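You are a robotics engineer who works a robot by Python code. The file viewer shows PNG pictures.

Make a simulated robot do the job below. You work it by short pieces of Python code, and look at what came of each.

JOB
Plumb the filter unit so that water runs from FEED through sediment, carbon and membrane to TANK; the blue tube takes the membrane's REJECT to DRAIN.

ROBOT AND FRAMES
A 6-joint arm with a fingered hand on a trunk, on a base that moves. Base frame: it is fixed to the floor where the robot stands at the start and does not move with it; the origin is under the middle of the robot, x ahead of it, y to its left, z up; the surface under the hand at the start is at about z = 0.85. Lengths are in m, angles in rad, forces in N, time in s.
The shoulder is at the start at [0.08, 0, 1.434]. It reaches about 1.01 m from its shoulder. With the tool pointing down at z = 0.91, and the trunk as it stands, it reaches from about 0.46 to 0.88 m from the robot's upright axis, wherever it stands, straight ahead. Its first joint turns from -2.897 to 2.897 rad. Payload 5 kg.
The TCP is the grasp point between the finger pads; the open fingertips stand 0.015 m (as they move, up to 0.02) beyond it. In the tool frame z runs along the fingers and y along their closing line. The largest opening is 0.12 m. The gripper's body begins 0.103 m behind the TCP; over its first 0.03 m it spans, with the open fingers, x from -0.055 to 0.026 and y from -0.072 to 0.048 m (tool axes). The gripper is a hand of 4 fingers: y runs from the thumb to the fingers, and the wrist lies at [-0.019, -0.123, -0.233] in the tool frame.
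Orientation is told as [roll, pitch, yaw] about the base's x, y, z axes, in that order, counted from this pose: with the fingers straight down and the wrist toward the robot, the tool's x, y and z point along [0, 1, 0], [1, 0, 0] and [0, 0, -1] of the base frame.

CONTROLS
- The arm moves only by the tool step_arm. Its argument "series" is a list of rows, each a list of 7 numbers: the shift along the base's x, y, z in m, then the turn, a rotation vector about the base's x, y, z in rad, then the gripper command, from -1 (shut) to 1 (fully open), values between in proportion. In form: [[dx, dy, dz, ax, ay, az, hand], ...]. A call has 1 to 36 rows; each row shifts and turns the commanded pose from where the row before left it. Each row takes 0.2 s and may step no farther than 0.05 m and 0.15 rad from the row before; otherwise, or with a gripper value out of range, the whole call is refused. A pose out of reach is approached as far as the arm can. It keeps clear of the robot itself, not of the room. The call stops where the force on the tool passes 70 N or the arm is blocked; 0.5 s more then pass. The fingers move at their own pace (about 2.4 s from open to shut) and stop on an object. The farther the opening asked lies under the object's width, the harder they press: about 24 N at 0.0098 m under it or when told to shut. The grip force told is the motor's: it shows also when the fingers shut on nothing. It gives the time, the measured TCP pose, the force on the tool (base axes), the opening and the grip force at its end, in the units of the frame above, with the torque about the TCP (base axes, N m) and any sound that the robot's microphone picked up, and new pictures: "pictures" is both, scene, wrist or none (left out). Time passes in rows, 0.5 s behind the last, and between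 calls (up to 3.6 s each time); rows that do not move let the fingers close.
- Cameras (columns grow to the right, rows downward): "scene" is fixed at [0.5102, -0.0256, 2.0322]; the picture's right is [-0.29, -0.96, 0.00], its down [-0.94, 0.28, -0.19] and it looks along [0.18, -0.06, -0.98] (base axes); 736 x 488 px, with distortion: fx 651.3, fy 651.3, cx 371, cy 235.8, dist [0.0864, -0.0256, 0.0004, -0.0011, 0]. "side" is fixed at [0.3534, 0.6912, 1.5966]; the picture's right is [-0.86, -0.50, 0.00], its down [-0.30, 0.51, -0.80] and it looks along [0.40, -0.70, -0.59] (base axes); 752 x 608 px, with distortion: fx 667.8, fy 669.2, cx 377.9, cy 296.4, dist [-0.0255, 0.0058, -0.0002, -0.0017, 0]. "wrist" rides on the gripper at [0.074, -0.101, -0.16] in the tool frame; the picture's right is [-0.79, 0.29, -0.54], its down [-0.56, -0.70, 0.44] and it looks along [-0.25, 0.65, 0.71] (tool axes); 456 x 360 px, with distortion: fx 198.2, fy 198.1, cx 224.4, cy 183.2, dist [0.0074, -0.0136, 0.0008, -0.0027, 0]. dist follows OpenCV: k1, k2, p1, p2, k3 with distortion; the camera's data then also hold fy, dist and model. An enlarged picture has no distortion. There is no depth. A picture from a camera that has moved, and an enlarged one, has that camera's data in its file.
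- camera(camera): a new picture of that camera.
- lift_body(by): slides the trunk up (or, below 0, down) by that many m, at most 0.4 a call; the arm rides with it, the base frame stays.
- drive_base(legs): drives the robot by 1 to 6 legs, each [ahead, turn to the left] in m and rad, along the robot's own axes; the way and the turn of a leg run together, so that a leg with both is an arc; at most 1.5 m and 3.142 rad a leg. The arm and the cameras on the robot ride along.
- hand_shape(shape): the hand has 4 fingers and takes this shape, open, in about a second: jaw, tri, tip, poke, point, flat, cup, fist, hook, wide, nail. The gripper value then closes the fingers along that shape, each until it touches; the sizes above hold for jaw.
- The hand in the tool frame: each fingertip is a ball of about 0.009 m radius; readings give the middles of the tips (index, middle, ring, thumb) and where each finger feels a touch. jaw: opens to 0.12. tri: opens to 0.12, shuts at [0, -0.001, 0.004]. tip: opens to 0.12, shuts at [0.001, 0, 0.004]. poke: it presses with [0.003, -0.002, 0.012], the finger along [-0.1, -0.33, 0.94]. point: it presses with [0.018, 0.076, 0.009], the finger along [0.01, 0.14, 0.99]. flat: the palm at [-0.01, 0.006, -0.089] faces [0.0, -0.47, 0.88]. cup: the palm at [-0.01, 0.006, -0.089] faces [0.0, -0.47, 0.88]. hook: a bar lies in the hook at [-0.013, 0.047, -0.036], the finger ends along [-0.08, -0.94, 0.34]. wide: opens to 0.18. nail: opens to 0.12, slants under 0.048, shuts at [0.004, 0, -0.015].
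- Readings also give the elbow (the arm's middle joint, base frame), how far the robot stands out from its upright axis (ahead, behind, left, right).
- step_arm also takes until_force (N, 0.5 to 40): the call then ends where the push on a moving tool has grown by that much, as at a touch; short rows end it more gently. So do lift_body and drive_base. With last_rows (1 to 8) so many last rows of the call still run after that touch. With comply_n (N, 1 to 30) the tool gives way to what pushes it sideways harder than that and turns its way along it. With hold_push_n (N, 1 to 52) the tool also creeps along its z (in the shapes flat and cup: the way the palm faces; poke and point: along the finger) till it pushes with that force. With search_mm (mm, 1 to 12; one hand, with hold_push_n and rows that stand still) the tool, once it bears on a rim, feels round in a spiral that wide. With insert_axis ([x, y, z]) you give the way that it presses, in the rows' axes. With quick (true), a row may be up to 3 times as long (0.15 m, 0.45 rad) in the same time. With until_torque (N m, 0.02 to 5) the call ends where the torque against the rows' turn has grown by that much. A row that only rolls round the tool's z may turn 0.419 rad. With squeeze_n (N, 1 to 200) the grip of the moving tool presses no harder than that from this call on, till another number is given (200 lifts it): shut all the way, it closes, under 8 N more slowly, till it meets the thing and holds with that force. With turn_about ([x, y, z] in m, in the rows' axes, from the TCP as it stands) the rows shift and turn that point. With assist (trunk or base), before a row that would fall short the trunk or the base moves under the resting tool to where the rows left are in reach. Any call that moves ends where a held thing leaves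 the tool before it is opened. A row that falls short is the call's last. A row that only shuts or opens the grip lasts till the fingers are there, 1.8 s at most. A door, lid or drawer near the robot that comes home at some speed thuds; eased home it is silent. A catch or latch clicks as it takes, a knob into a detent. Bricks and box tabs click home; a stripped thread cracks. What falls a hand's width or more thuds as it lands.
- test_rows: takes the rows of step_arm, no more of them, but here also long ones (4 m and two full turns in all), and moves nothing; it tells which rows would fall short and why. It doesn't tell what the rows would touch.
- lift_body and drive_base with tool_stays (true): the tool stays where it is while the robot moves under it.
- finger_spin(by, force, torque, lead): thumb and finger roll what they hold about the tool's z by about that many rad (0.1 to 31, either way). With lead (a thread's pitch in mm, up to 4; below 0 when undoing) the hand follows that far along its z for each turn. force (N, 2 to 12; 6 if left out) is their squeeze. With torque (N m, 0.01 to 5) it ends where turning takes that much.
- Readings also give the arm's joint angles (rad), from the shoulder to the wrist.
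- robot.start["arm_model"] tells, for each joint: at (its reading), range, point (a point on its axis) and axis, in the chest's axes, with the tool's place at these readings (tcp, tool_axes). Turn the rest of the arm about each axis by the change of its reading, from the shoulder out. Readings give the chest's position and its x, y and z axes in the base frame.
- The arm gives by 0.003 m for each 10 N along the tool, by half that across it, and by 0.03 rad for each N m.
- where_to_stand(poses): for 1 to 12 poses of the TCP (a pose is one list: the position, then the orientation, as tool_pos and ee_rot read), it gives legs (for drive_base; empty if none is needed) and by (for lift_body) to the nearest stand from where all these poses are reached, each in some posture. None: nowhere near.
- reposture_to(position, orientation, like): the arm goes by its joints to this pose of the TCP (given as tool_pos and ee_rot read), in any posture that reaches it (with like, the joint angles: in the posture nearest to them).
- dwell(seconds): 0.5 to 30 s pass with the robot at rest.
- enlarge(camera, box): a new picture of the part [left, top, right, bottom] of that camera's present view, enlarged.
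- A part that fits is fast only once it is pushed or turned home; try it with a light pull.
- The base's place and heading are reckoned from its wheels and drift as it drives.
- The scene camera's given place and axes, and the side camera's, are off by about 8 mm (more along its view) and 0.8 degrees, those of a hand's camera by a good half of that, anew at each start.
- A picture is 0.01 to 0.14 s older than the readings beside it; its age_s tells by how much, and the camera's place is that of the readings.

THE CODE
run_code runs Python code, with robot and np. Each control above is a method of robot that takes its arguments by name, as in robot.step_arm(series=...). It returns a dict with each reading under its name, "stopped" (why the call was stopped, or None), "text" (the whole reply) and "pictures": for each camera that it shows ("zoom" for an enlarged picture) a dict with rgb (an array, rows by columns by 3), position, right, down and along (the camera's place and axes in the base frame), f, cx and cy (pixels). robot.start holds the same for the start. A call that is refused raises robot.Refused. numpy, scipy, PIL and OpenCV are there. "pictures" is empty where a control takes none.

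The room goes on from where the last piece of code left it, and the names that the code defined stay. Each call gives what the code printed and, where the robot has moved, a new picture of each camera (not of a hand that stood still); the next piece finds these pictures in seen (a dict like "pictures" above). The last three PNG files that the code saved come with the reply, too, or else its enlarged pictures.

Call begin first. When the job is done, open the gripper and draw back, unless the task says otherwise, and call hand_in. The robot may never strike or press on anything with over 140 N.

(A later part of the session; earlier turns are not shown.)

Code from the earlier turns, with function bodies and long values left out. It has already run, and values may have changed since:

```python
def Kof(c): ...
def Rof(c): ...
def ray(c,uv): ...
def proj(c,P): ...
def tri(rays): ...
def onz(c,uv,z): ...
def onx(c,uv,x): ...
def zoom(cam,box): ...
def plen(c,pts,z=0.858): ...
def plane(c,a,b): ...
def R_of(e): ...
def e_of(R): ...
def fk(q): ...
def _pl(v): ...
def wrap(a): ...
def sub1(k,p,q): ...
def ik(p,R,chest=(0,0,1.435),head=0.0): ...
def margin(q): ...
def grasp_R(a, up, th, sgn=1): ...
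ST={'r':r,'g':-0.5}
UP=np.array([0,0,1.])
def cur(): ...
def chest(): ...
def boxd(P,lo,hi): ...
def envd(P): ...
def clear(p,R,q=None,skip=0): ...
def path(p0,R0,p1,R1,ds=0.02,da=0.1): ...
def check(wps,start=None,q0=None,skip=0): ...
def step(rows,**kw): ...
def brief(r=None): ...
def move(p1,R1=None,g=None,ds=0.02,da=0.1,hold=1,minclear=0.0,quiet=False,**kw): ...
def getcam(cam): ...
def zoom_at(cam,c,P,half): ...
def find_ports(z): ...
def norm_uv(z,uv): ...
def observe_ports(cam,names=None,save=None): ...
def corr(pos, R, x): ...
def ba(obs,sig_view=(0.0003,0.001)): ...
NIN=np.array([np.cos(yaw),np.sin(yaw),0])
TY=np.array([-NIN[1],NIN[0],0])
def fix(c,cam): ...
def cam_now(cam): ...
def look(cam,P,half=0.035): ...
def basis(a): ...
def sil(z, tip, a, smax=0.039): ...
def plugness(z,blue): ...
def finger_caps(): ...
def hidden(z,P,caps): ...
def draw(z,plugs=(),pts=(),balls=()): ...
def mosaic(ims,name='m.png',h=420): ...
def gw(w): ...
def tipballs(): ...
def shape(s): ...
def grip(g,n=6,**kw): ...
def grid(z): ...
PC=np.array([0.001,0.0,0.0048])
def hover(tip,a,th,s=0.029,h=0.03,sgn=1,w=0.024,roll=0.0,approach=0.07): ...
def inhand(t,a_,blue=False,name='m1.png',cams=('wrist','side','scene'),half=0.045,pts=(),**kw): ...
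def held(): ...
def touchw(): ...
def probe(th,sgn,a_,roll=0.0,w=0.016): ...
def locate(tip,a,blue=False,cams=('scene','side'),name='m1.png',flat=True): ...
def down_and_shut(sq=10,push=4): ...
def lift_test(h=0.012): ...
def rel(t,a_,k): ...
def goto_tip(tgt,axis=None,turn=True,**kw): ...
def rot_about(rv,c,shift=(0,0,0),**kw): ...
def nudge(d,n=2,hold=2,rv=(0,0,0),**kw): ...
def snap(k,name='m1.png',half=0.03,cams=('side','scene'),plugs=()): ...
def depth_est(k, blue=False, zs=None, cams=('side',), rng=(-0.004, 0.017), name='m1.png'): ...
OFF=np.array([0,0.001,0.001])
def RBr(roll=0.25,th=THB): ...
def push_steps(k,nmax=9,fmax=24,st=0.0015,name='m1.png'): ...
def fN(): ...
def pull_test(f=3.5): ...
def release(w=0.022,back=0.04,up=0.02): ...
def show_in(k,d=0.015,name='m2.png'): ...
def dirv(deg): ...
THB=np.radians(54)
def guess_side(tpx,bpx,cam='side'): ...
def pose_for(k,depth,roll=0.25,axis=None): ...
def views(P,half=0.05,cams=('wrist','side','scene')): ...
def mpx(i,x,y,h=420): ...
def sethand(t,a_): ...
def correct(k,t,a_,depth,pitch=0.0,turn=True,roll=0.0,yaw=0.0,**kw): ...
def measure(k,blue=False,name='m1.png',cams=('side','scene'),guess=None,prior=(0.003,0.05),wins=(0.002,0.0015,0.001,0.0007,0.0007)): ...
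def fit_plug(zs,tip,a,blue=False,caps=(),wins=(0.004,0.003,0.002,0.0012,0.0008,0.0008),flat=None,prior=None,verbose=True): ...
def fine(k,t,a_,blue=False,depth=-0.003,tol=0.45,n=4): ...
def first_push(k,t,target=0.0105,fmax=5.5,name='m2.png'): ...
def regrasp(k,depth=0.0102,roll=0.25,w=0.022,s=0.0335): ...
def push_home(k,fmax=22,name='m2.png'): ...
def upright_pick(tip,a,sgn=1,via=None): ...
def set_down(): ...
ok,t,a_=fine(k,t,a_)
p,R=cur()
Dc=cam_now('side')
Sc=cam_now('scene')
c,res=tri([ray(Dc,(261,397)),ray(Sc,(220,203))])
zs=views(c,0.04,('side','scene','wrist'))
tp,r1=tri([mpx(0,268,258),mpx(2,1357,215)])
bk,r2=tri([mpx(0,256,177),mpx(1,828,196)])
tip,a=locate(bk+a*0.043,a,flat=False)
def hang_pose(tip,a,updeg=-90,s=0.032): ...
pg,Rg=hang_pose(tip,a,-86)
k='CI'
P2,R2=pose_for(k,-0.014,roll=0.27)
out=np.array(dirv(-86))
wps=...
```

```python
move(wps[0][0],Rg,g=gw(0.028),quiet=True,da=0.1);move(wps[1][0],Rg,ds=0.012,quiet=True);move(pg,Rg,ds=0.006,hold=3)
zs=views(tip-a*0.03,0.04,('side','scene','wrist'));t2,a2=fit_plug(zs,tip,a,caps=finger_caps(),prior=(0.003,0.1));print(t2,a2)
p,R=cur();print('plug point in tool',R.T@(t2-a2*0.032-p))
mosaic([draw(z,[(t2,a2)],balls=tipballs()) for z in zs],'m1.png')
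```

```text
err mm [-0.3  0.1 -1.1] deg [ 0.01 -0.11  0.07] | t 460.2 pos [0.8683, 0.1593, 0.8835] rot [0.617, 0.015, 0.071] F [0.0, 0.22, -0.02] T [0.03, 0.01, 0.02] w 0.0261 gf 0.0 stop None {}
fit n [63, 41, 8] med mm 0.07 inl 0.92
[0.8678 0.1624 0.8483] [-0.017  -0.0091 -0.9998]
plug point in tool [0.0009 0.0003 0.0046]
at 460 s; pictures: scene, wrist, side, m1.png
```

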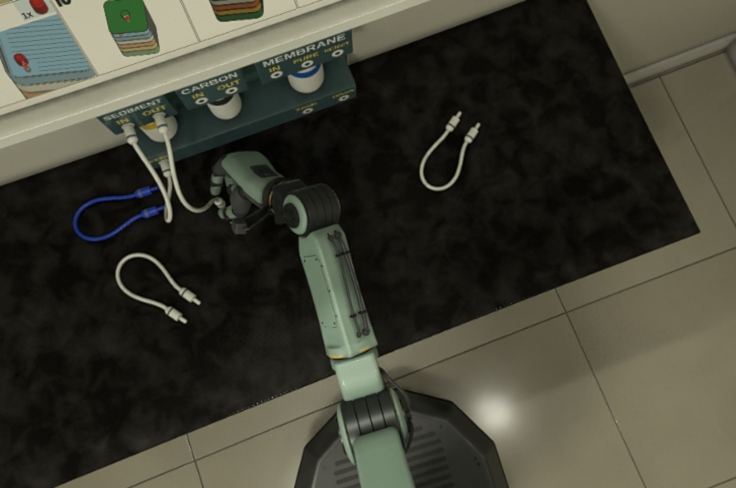

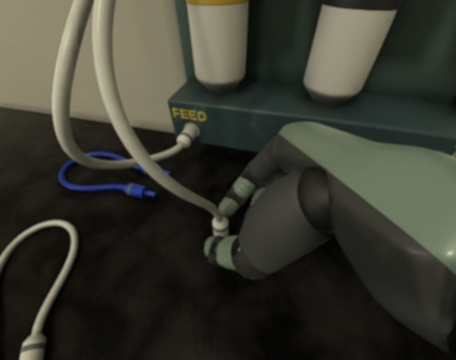

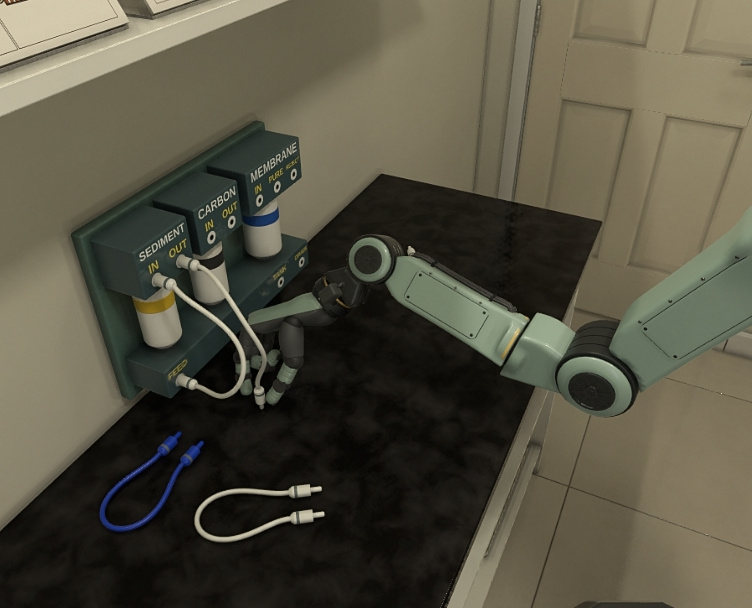

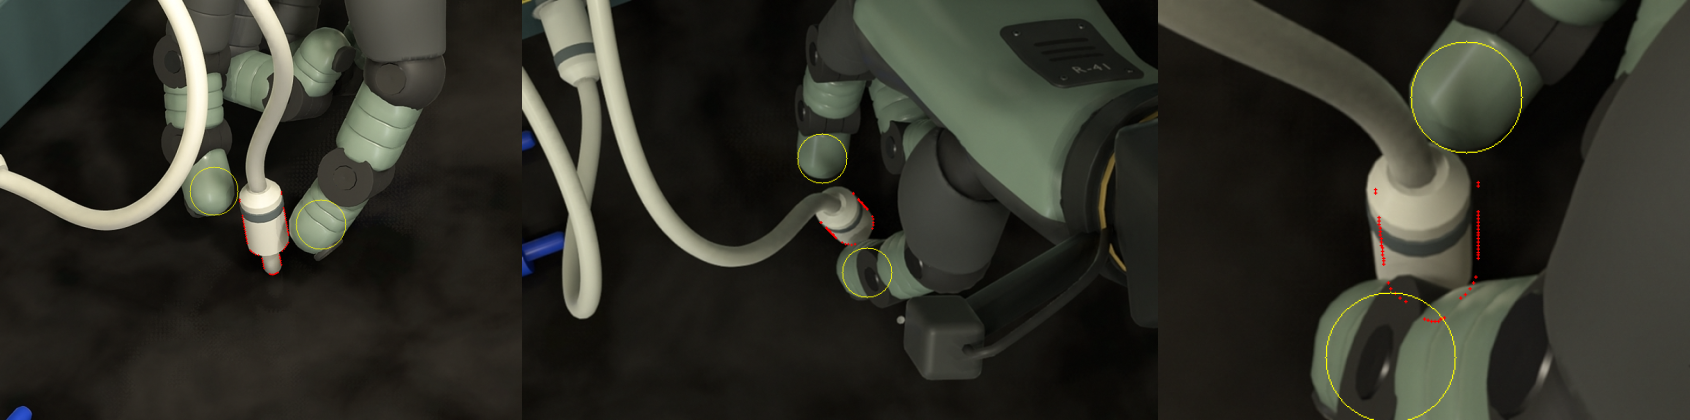

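```python
nudge(TY*0.0007,n=1,hold=1)
r=grip(-1,n=8,squeeze_n=6);brief();r=grip(-1,n=4,squeeze_n=200);brief()
nudge(UP*0.012,n=3,hold=2)
t1,a1=inhand(tip+UP*0.012,a,name='m2.png',cams=('side','scene'),prior=(0.003,0.2))
if ST['r']['gripper_force']>15:
    P2,R2=pose_for(k,-0.014,roll=0.27)
    wps=[(pg+UP*0.05+out*0.03-NIN*0.01,Rg),(P2-NIN*0.035-UP*0.03-TY*0.01,R2),(P2,R2)]
    for P_,R_ in wps:
        r=move(P_,R_,ds=0.010,da=0.07,hold=2,quiet=True);brief()
        if r['stopped']: break
    t,a_=measure(k,prior=(0.004,0.1),wins=(0.003,0.002,0.0015,0.001,0.0007))
```

```text
asked [-0.   0.7  0. ] got [-0.   0.8  0.3] F [0.4, 0.3, 0.1] gf 0.1  
t 463.3 pos [0.8682, 0.16, 0.8837] rot [0.617, 0.015, 0.071] F [-0.12, -0.01, 0.16] T [0.01, -0.01, -0.01] w 0.0109 gf 6.1 stop None {'touch': [[0.0008, 0.0071, 0.004], None, None, [-0.0001, -0.008, 0.0029]]}
t 464.6 pos [0.8682, 0.1601, 0.8838] rot [0.617, 0.015, 0.071] F [0.2, 0.12, -0.03] T [-0.01, -0.01, -0.02] w 0.0089 gf 10.6 stop None {}
asked [ 0.  0. 12.] got [0.  0.  0.1] F [0.9, -0.4, 0.3] gf 15.6 stopped in row 1: the held thing left the tool; the commanded pose is now the measured one 
fit n [11, 3] med mm 0.07 inl 1.0
tip [0.8707 0.16   0.8609] axis [ 0.1607 -0.1371 -0.9774] | tool: s mm 20.2 off mm [-0.7 -0.5 -0.5] tilt 134.0 side 9.5
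t 468.2 pos [0.8599, 0.1291, 0.9343] rot [0.617, 0.013, 0.071] F [0.11, -0.28, 0.0] T [0.0, 0.02, -0.01] w 0.0001 gf 24.2 stop None {}
t 474.3 pos [0.8899, 0.1011, 1.0727] rot [-0.76, -0.256, 1.478] F [0.25, 0.03, 0.03] T [0.0, -0.04, -0.02] w 0.0001 gf 10.6 stop None {}
t 475.9 pos [0.9257, 0.1114, 1.1005] rot [-0.758, -0.257, 1.476] F [0.01, -0.33, 0.11] T [0.03, 0.03, -0.02] w 0.0001 gf 10.9 stop None {}
fit n [2, 0] med mm None inl None
{'depth': -13.6, 'left': -0.9, 'up': -0.8, 'yaw': -0.2, 'pitch': -0.0} gf 10.9 w 0.0001
at 476 s; pictures: scene, wrist, side, m2.png, m1.png
```

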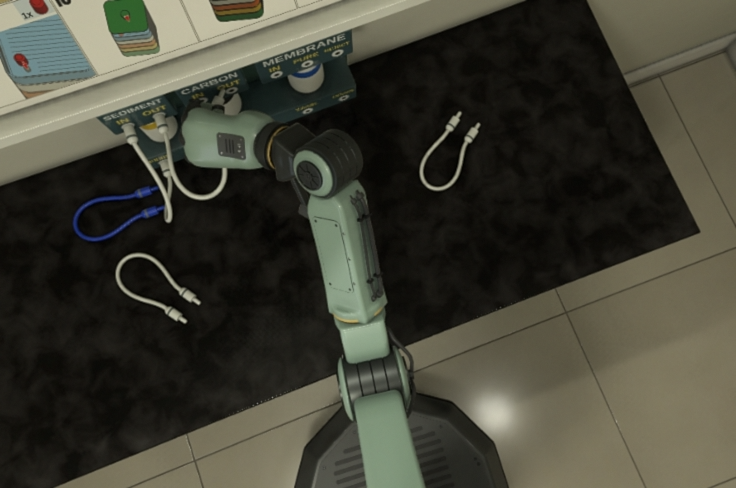

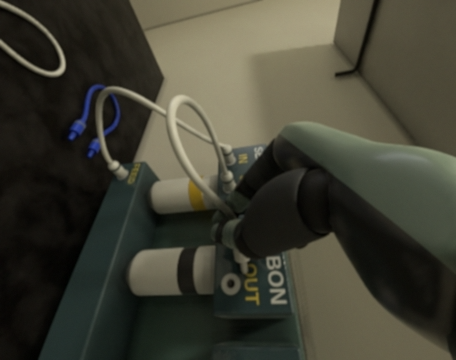

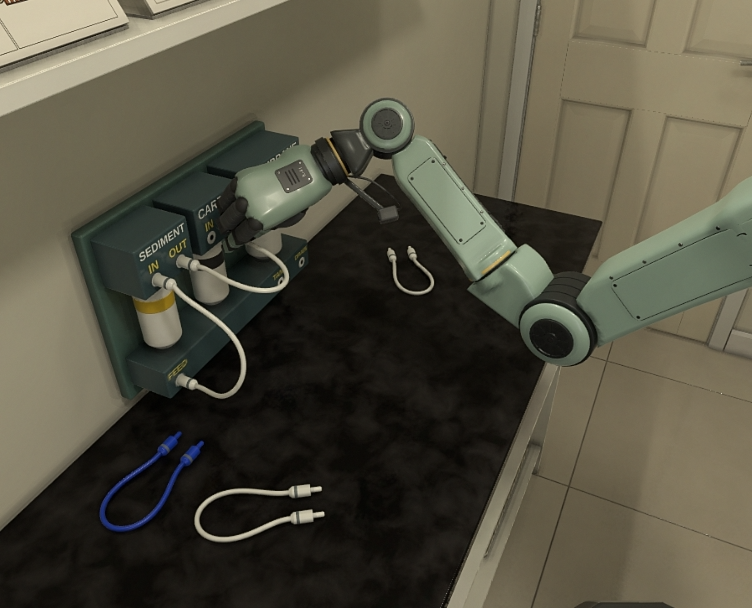

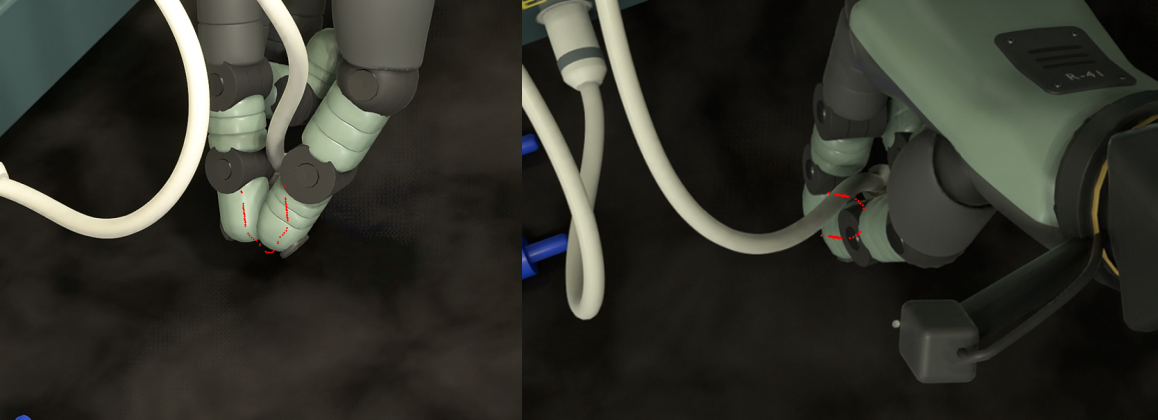

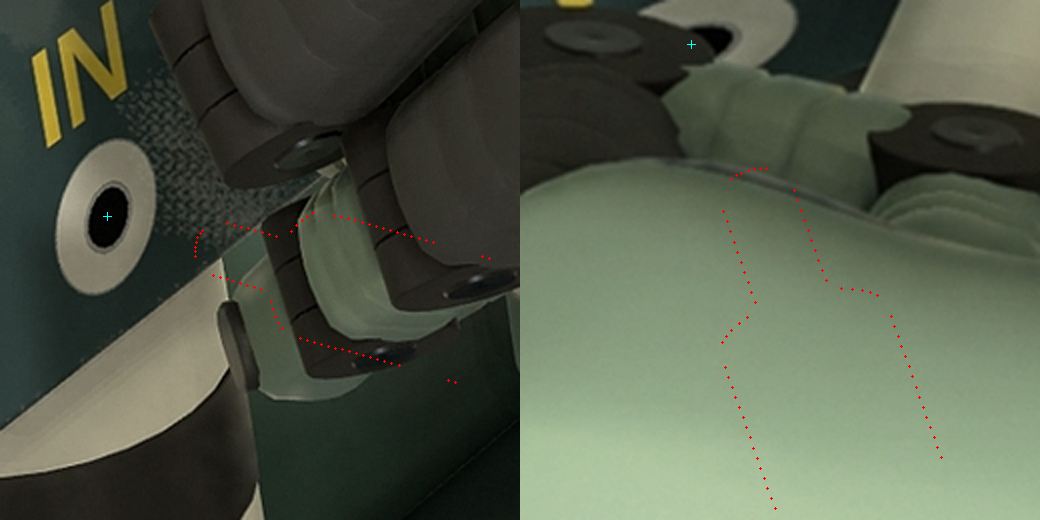

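```python
zs=views(cur()[0],0.06,('side','scene','wrist'));mosaic([z['rgb'] for z in zs],'m1.png')
for P_,R_ in [wps[1],wps[0]]:
    r=move(P_,R_,ds=0.010,da=0.07,hold=2,quiet=True);brief()
    if r['stopped']: break
zs=views(cur()[0],0.06,('side','scene','wrist'));mosaic([z['rgb'] for z in zs],'m2.png')
```

```text
t 477.9 pos [0.892, 0.1001, 1.071] rot [-0.76, -0.249, 1.483] F [0.22, -0.14, -0.29] T [0.02, -0.03, -0.01] w 0.0001 gf 17.5 stop None {}
t 484.1 pos [0.8607, 0.1277, 0.9365] rot [0.612, 0.015, 0.066] F [-0.19, 0.12, 0.26] T [0.01, -0.01, 0.03] w 0.0001 gf 24.0 stop None {}
at 484 s; pictures: scene, wrist, side, m1.png, m2.png
```

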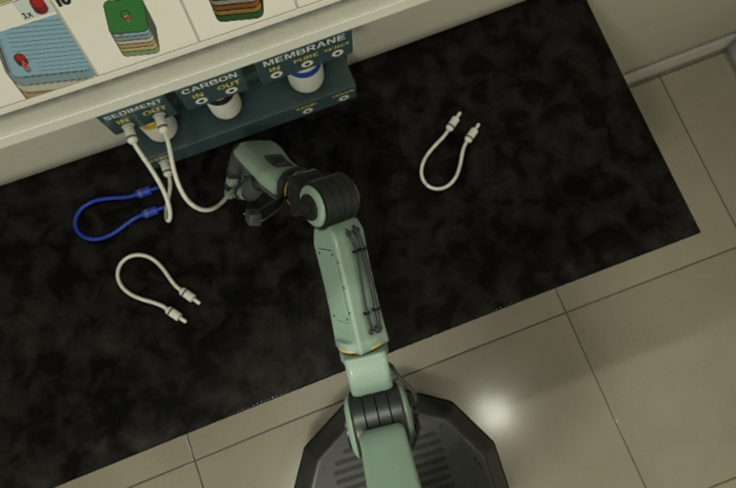

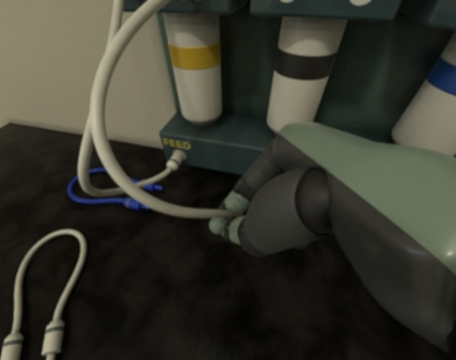

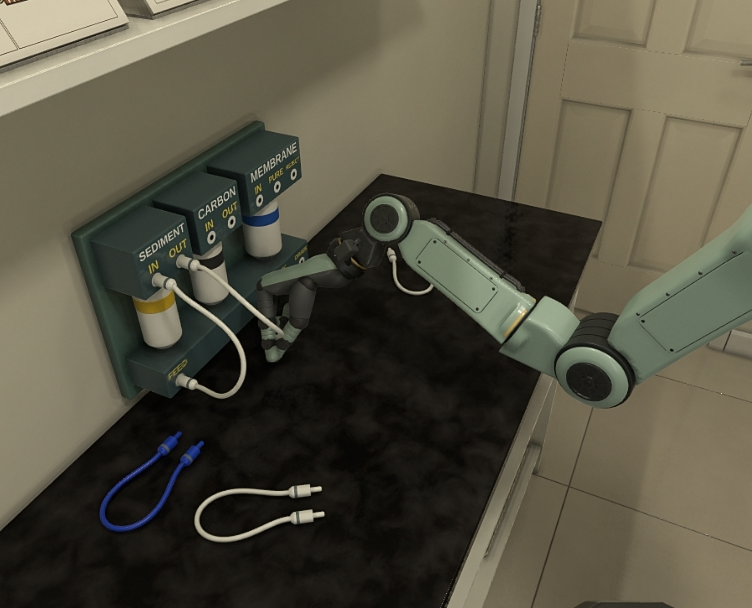

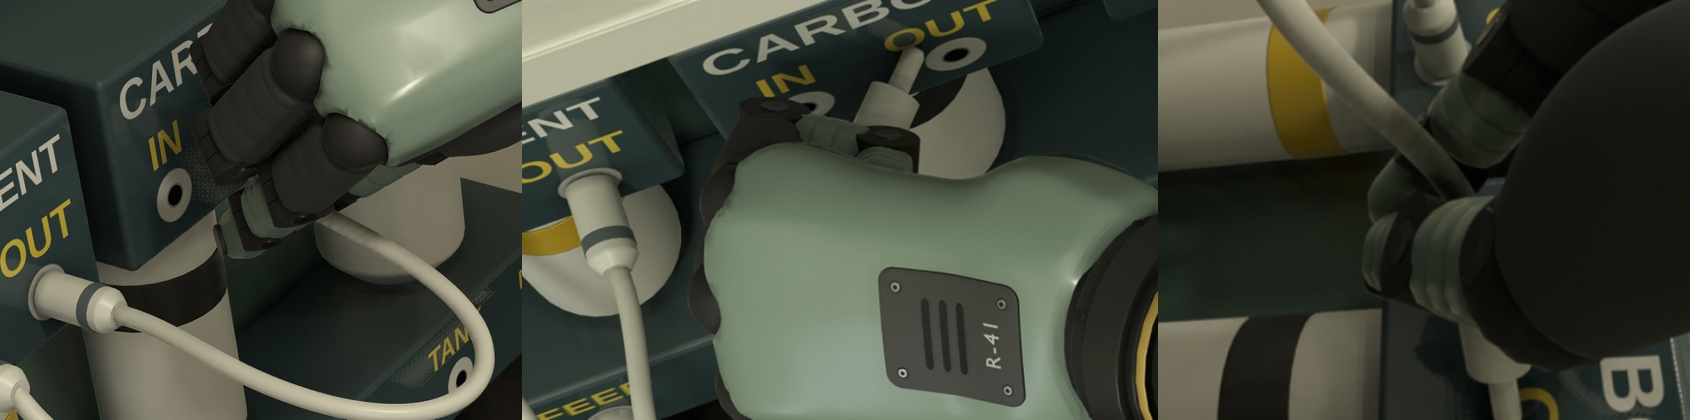

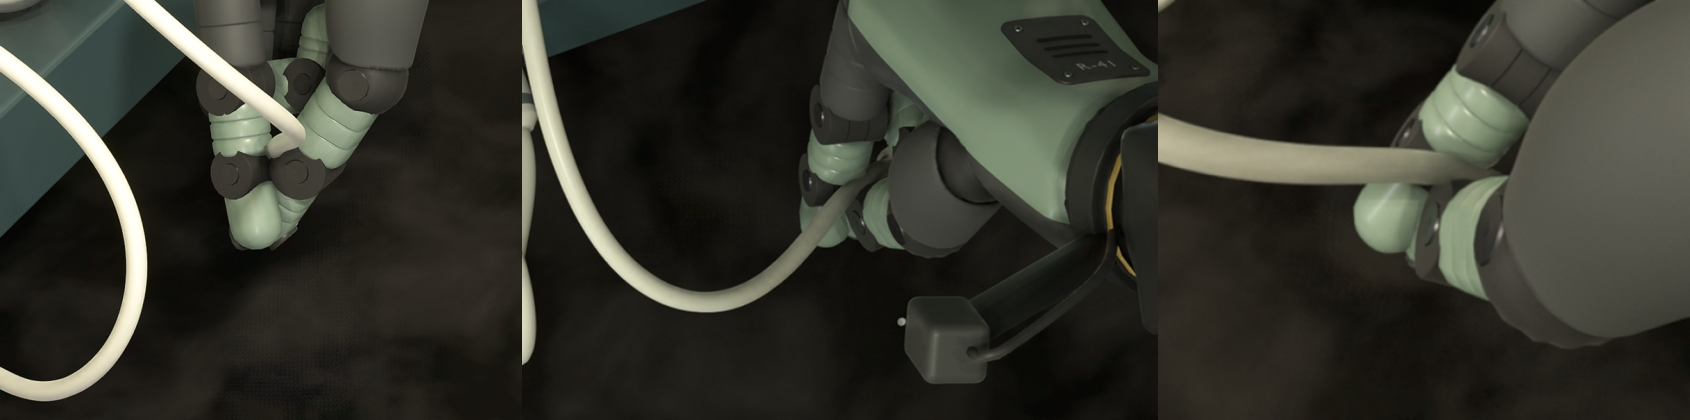

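```python
move(pg+UP*0.004+TY*0.008,Rg,ds=0.008,hold=1)
r=grip(gw(0.04),n=7,squeeze_n=8);brief();print(r['fingertips'])
move(pg+out*0.05+UP*0.01,Rg,ds=0.006,hold=10)
tip,a=locate(tip,a,flat=False)
```

```text
err mm [2.1 0.1 0.8] deg [ 0.12 -0.04  0.01] | t 485.9 pos [0.8701, 0.1673, 0.8894] rot [0.619, 0.016, 0.07] F [-0.8, -0.2, 2.4] T [-0.05, 0.0, -0.01] w 0.0001 gf 23.9 stop None {}
t 488.5 pos [0.8681, 0.1673, 0.8891] rot [0.621, 0.015, 0.068] F [-0.18, 0.22, 0.55] T [-0.03, 0.02, 0.01] w 0.0347 gf 0.1 stop None {}
[[0.0004, 0.029, 0.0051], [-0.0118, -0.0045, -0.0559], [-0.0331, -0.0088, -0.0649], [0.0003, -0.0298, 0.004]]
err mm [ 0.3 -1.3 -1.8] deg [-0.23  0.1   0.47] | t 492.6 pos [0.8724, 0.108, 0.8928] rot [0.613, 0.019, 0.078] F [0.16, 0.09, 0.0] T [0.0, 0.02, -0.01] w 0.0347 gf 0.2 stop None {}
fit n [4, 15] med mm 0.07 inl 0.79
plug [0.8715 0.1694 0.8519] [-0.2411  0.1701 -0.9555] dir 144.8
at 493 s; pictures: scene, wrist, side, m1.png
```

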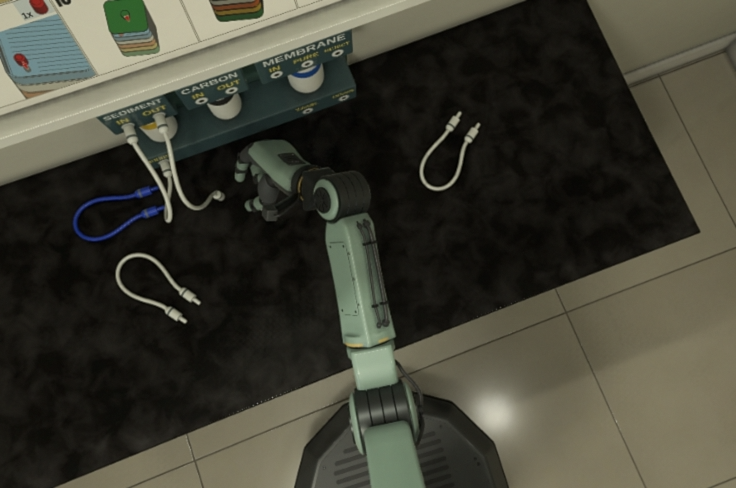

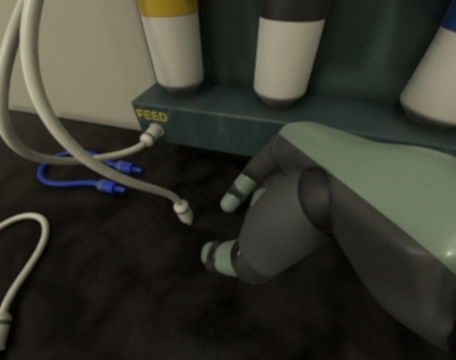

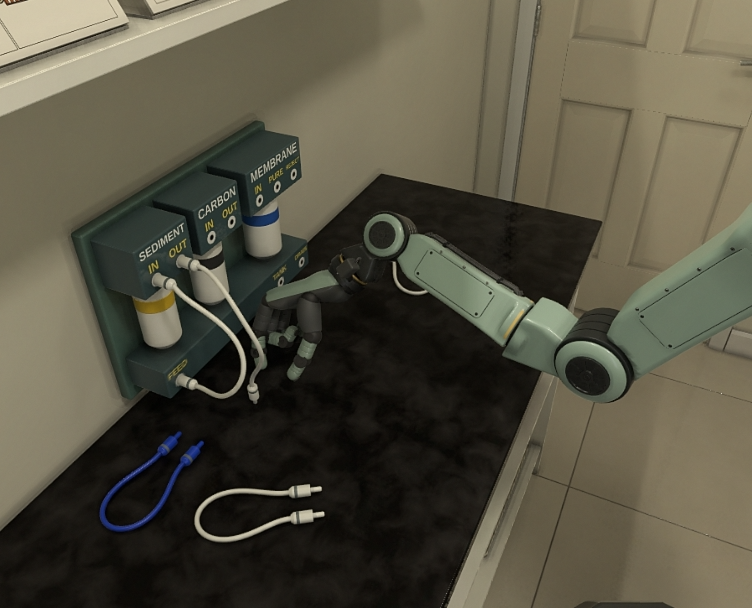

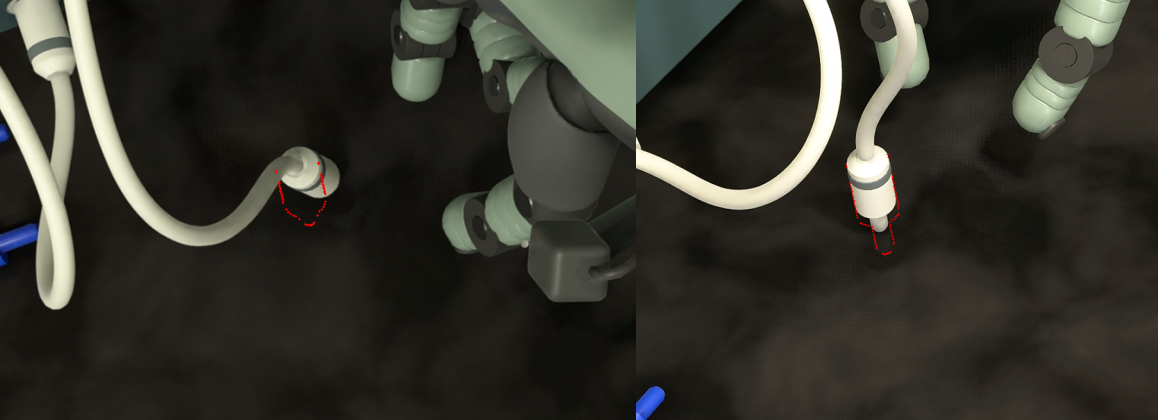

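```python
bk,r2=tri([mpx(0,296,162),mpx(1,866,156)]);o,v=mpx(1,881,228);tp=o+v*(0.8485-o[2])/v[2];print(bk,r2,tp)
a=(tp-bk)/np.linalg.norm(tp-bk);tip,a=locate(tp,a,flat=False)
def grab_hanging(tip,a,blue=False,updeg=-86,outw=0.0013,s=0.0325,sq=8):
    pg,Rg=hang_pose(tip,a,updeg,s);upv=-(Rg[:,2]-a*(a@Rg[:,2]));upv/=np.linalg.norm(upv);pg=pg+upv*outw
    move(pg+upv*0.04+UP*0.008,Rg,g=gw(0.026),ds=0.012,quiet=True);move(pg,Rg,ds=0.006,hold=3,quiet=True)
    zs=views(tip-a*0.03,0.04,('side','scene','wrist'));t2,a2=fit_plug(zs[:2],tip,a,blue=blue,caps=finger_caps(),prior=(0.003,0.1));t3,a3=fit_plug(zs[2:],t2,a2,blue=blue,caps=finger_caps(),prior=(0.002,0.02))
    p,R=cur();print('outward offset mm: fixed cams',round(-(t2-a2*s-p-R@PC)@upv*1e3,1),'wrist',round(-(t3-a3*s-p-R@PC)@upv*1e3,1),'in tool',R.T@(t2-a2*s-p))
    mosaic([draw(z,[(t2,a2)],balls=tipballs()) for z in zs],'m2.png');return pg,Rg,upv
pg,Rg,upv=grab_hanging(tip,a)
```

```text
[0.8816 0.1625 0.8891] [np.float64(0.0004549734790172892), np.float64(0.0004549734790168855)] [0.8827 0.1588 0.8485]
fit n [42, 59] med mm 0.08 inl 0.94
plug [0.8836 0.1585 0.8485] [ 0.0752 -0.1063 -0.9915] dir -54.7
fit n [49, 39] med mm 0.07 inl 0.92
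fit n [38] med mm 0.22 inl 0.79
outward offset mm: fixed cams -0.7 wrist 0.1 in tool [ 0.0007 -0.0003  0.004 ]
at 496 s; pictures: scene, wrist, side, m1.png, m2.png
```

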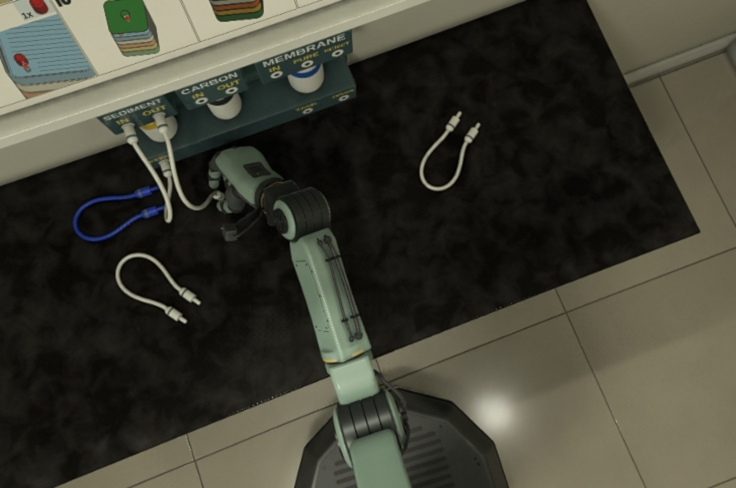

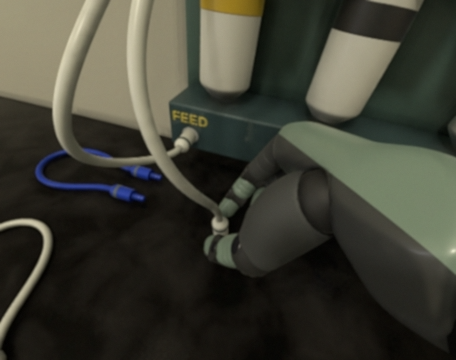

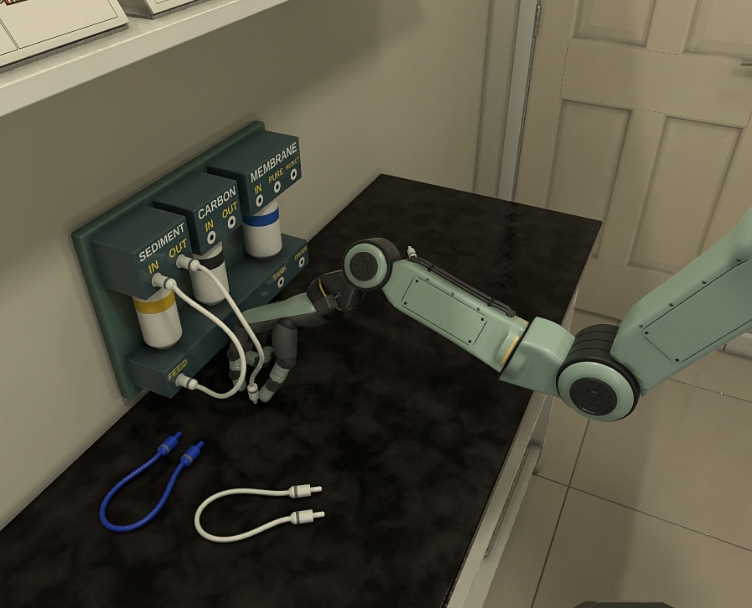

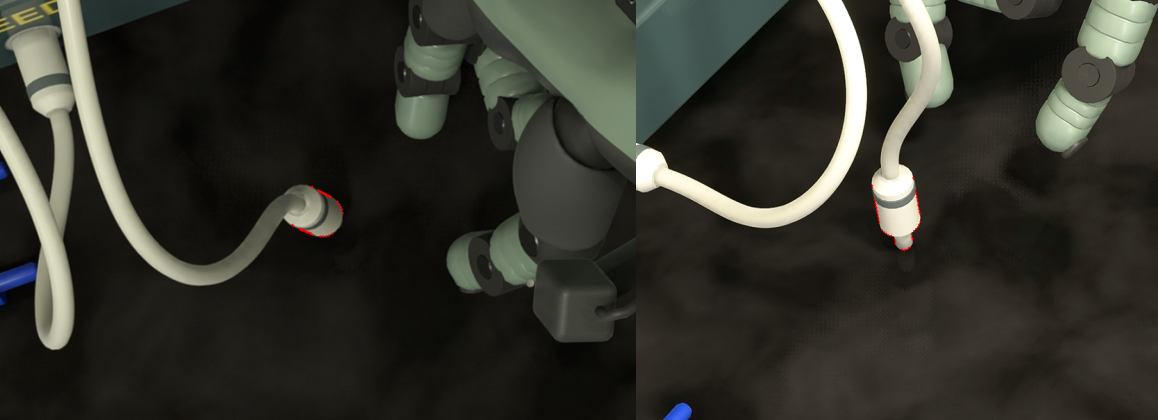

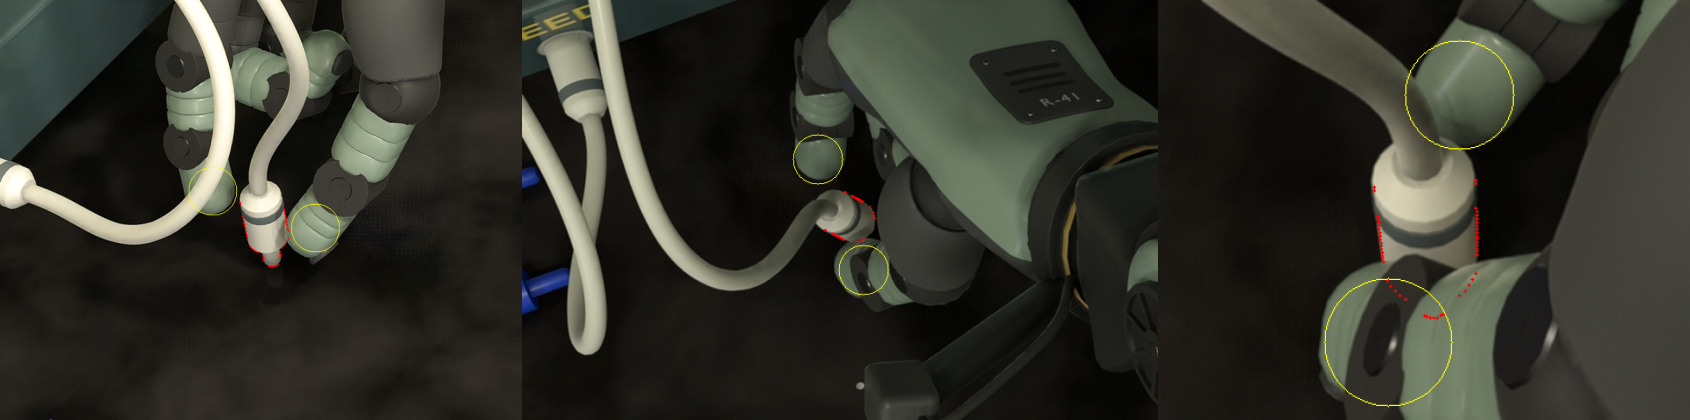

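```python
def holding():
    r=ST['r'];t=r.get('touch');return bool(t and t[0] is not None and t[3] is not None and r['width']>0.004 and not (r['stopped'] and 'left the tool' in r['stopped']))
def touch_d():
    t=ST['r']['touch'];m=(np.array(t[0])+t[3])/2;return round((m[0]*np.sin(THB)+m[2]*np.cos(THB))*1e3,1)
nudge(upv*0.0018,n=1,hold=1)
r=grip(-1,n=8,squeeze_n=8);brief();print(holding(),touch_d())
nudge(UP*0.012,n=3,hold=2);brief();print(holding(),touch_d())
t1,a1=inhand(tip+UP*0.012,a,name='m2.png',cams=('side','scene','wrist'),prior=(0.003,0.2))
```

```text
asked [-0.  -1.8  0.2] got [-0.9 -2.5  0.8] F [-0.5, -0.3, 0.5] gf 0.1  
t 498.7 pos [0.8808, 0.1568, 0.8847] rot [0.517, -0.068, 0.07] F [0.2, -0.07, 0.08] T [0.0, 0.0, 0.01] w 0.0078 gf 7.7 stop None {'touch': [[0.0031, 0.0065, 0.007], None, None, [0.002, -0.0089, 0.005]]}
True 5.6
asked [ 0.  0. 12.] got [ 0.1 -0.3 11.3] F [0.15, 0.4, 0.02] gf 8.0  
t 499.8 pos [0.8809, 0.1565, 0.896] rot [0.517, -0.068, 0.07] F [0.15, 0.4, 0.02] T [-0.01, -0.02, -0.02] w 0.0078 gf 8.0 stop None {'touch': [[0.0032, 0.0057, 0.0051], None, None, [0.0016, -0.0096, 0.0053]]}
True 5.0
fit n [35, 20, 3] med mm 0.06 inl 0.98
tip [0.8841 0.159  0.8609] axis [ 0.0744 -0.1089 -0.9913] | tool: s mm 31.5 off mm [2.2 1.  1.6] tilt 126.2 side -0.1
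at 500 s; pictures: scene, wrist, side, m2.png
```

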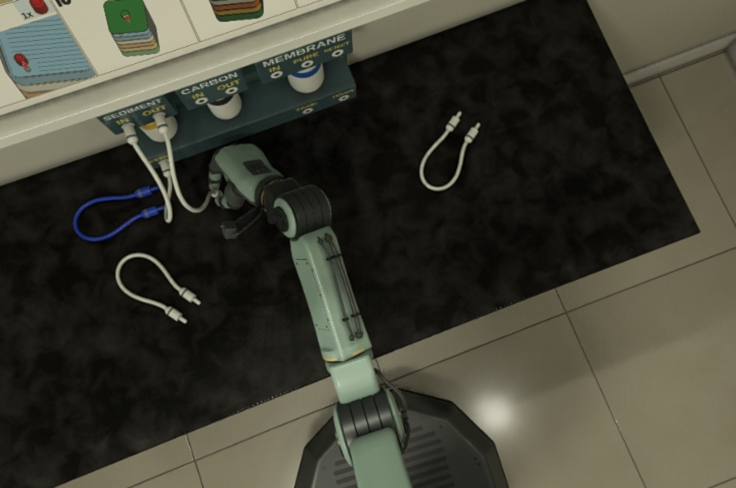

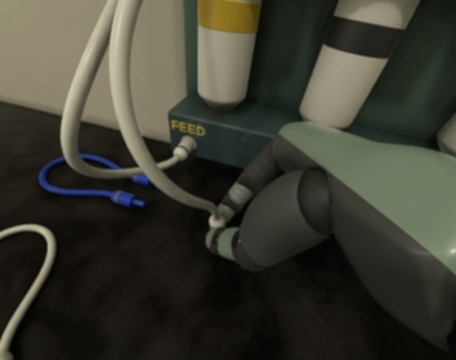

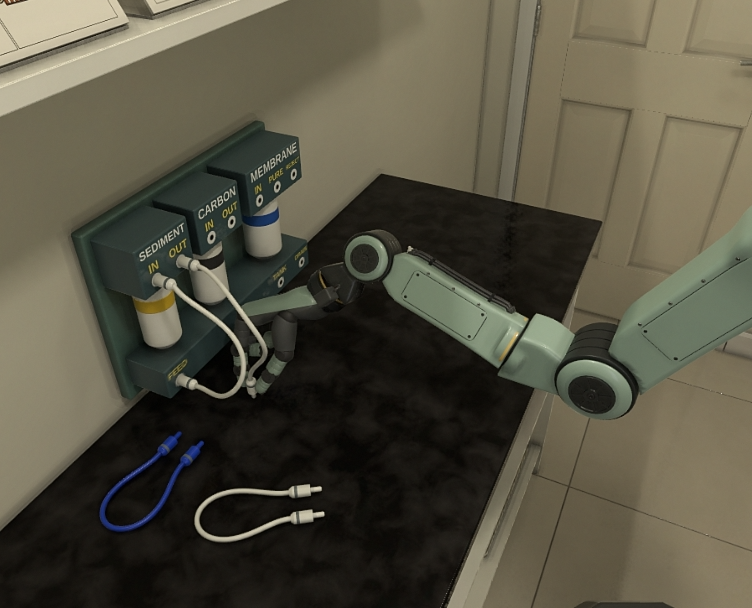

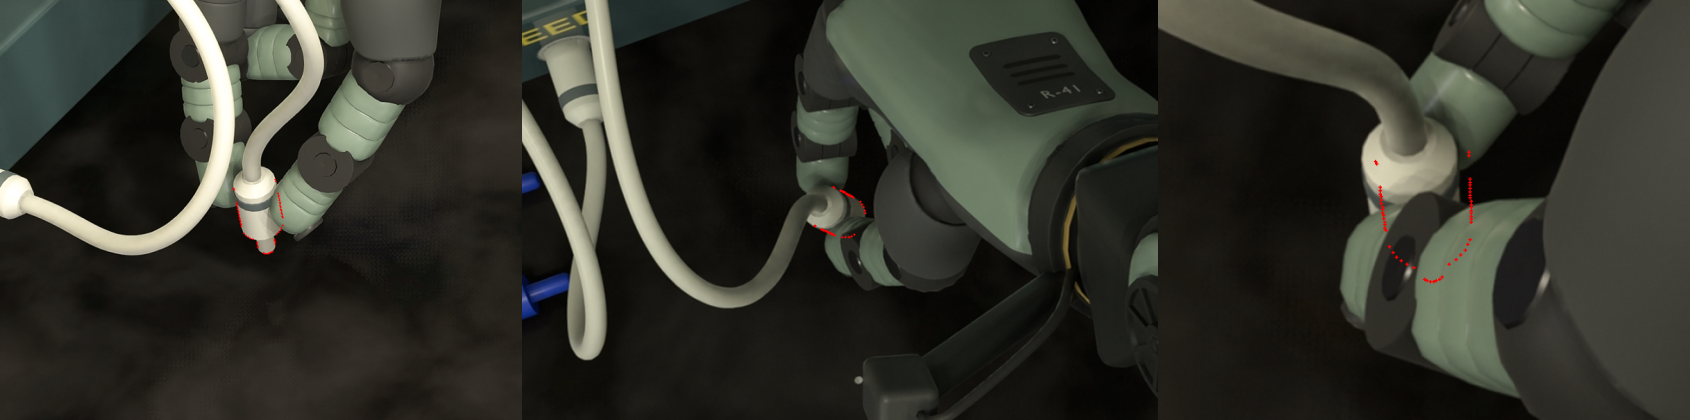

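```python
def carry(wps,ds=0.010,da=0.07):
    print(check(wps))
    for i,(P_,R_) in enumerate(wps):
        r=move(P_,R_,ds=ds,da=da,hold=2 if i==len(wps)-1 else 0,quiet=True)
        if r['stopped'] or not holding(): brief();print('LOST/STOPPED');return False
    brief();return True
k='CI';P2,R2=pose_for(k,-0.014,roll=0.27);p,R=cur()
if carry([(p+UP*0.04+out*0.03-NIN*0.02,R),(P2-NIN*0.035-UP*0.03-TY*0.01,R2),(P2,R2)]):
    t,a_=measure(k,prior=(0.004,0.1),wins=(0.003,0.002,0.0015,0.001,0.0007))
```

```text
{'ok': True, 'margin': 0.63, 'clear': (0.0305, 'h4/unit'), 'q': array([ 0.13,  0.55,  0.  ,  1.69,  1.  , -1.37, -1.71])}
t 509.0 pos [0.9146, 0.1065, 1.1037] rot [-0.941, -0.27, 1.655] F [0.5, 0.07, 0.05] T [-0.03, 0.02, 0.05] w 0.0083 gf 8.1 stop None {'touch': [[0.0024, 0.006, 0.0057], None, None, [0.0017, -0.0088, 0.005]]}
fit n [33, 18] med mm 0.03 inl 0.98
{'depth': -14.1, 'left': -4.0, 'up': -1.9, 'yaw': -0.7, 'pitch': 1.1} gf 8.1 w 0.0083
at 509 s; pictures: scene, wrist, side, m1.png
```

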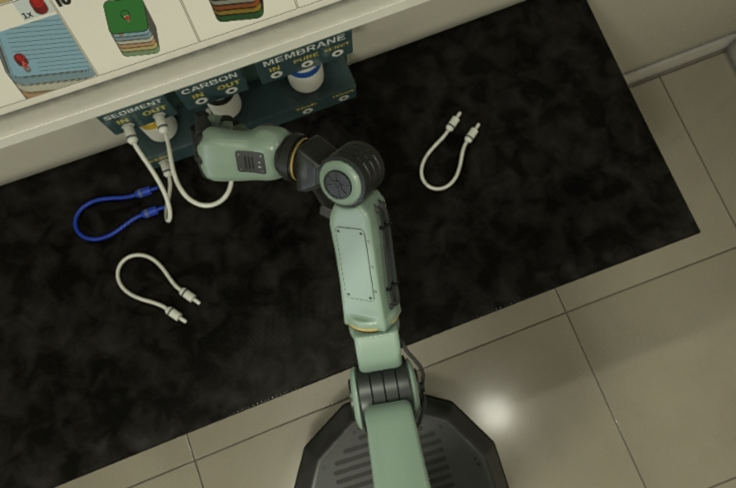

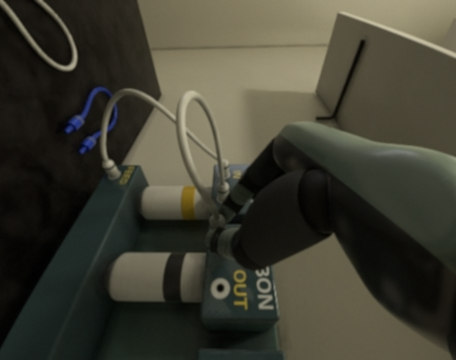

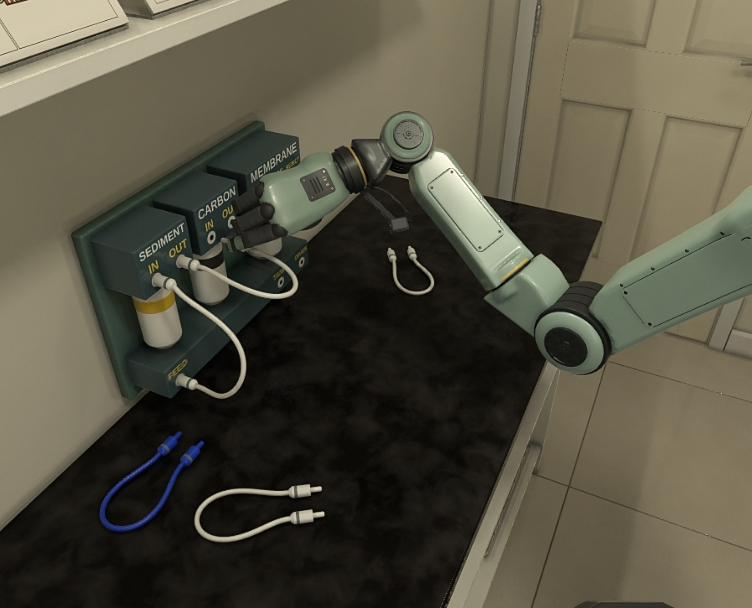

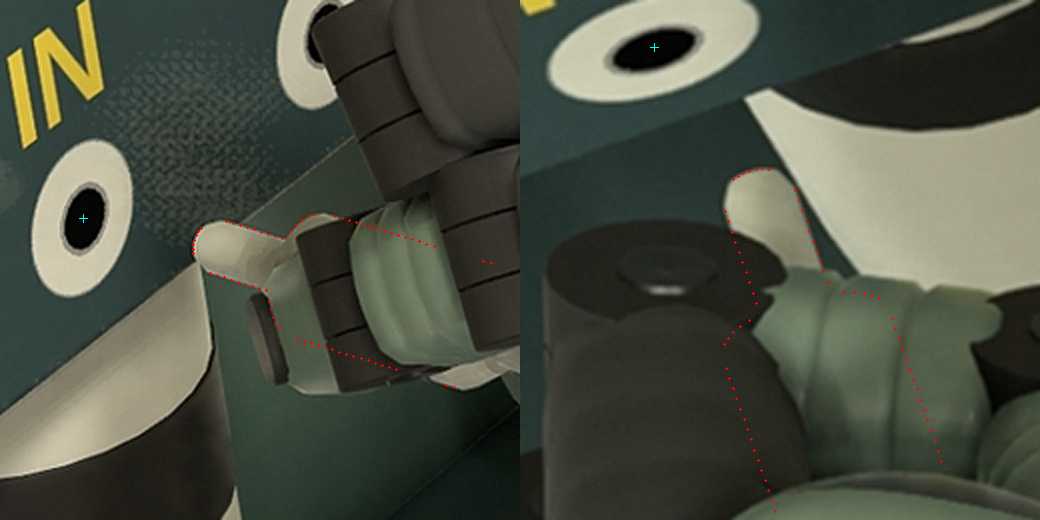

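```python
ok,t,a_=fine(k,t,a_);print(ok)
if ok and holding(): est=first_push(k,t,name='m2.png')
```

```text
asked [11.1  4.   1.9] got [10.4  5.7  2.3] F [0.28, -0.02, -0.7] gf 8.0  
fit n [33, 19] med mm 0.04 inl 0.98
{'depth': -2.9, 'left': 0.8, 'up': 0.1, 'yaw': -0.2, 'pitch': 1.2} gf 8.0 w 0.0084
asked [-0.1 -0.8 -0.1] got [ 0.1 -0.5 -0.2] F [0.28, -0.28, -0.1] gf 7.7  
fit n [33, 19] med mm 0.02 inl 0.94
{'depth': -3.3, 'left': -0.4, 'up': 0.1, 'yaw': -0.1, 'pitch': 1.5} gf 7.7 w 0.0084
True
asked [2. 0. 0.] got [ 3.1 -0.2 -0.4] F [-0.1, 0.08, -0.13] gf 8.3  
    est depth -1.3 [[0.0026, 0.0053, 0.0048], None, None, [0.0018, -0.0093, 0.0048]] 
asked [2. 0. 0.] got [ 1.4  0.3 -0.5] F [0.52, -0.08, -0.45] gf 7.7  
    est depth 0.7 [[0.003, 0.0062, 0.0043], None, None, [0.0022, -0.0089, 0.0037]] 
asked [2. 0. 0.] got [1.3 0.6 0.8] F [0.18, -0.12, 0.31] gf 8.5  
    est depth 2.7 [[0.0033, 0.0061, 0.0062], None, None, [0.0018, -0.0087, 0.0042]] 
asked [2. 0. 0.] got [ 1.9 -1.7  0.1] F [-1.55, -0.3, -0.23] gf 7.8  
    est depth 3.9 [[0.0029, 0.0051, 0.0045], None, None, [0.002, -0.009, 0.0039]] 
asked [2. 0. 0.] got [ 1.   1.2 -0.3] F [-3.4, -0.33, 0.05] gf 7.8  
    est depth 4.8 [[0.0035, 0.0052, 0.0049], None, None, [0.0019, -0.0089, 0.0041]] 
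asked [2. 0. 0.] got [ 3.4 -1.1  1.6] F [-3.37, -0.09, -0.39] gf 8.3  
    est depth 6.9 [[0.0027, 0.0052, 0.0047], None, None, [0.0019, -0.0086, 0.0037]] 
asked [2. 0. 0.] got [ 0.4  0.1 -0.1] F [-4.81, -0.39, 0.15] gf 8.0  
    est depth 8.0 [[0.0025, 0.0052, 0.0044], None, None, [0.0021, -0.0092, 0.0036]] 
asked [2. 0. 0.] got [2.2 0.9 0.2] F [-6.46, -0.01, -0.15] gf 7.9  
    est depth 9.1 [[0.0024, 0.0048, 0.0051], None, None, [0.0025, -0.0092, 0.0043]]
at 518 s; pictures: scene, wrist, side, m1.png, m2.png
```

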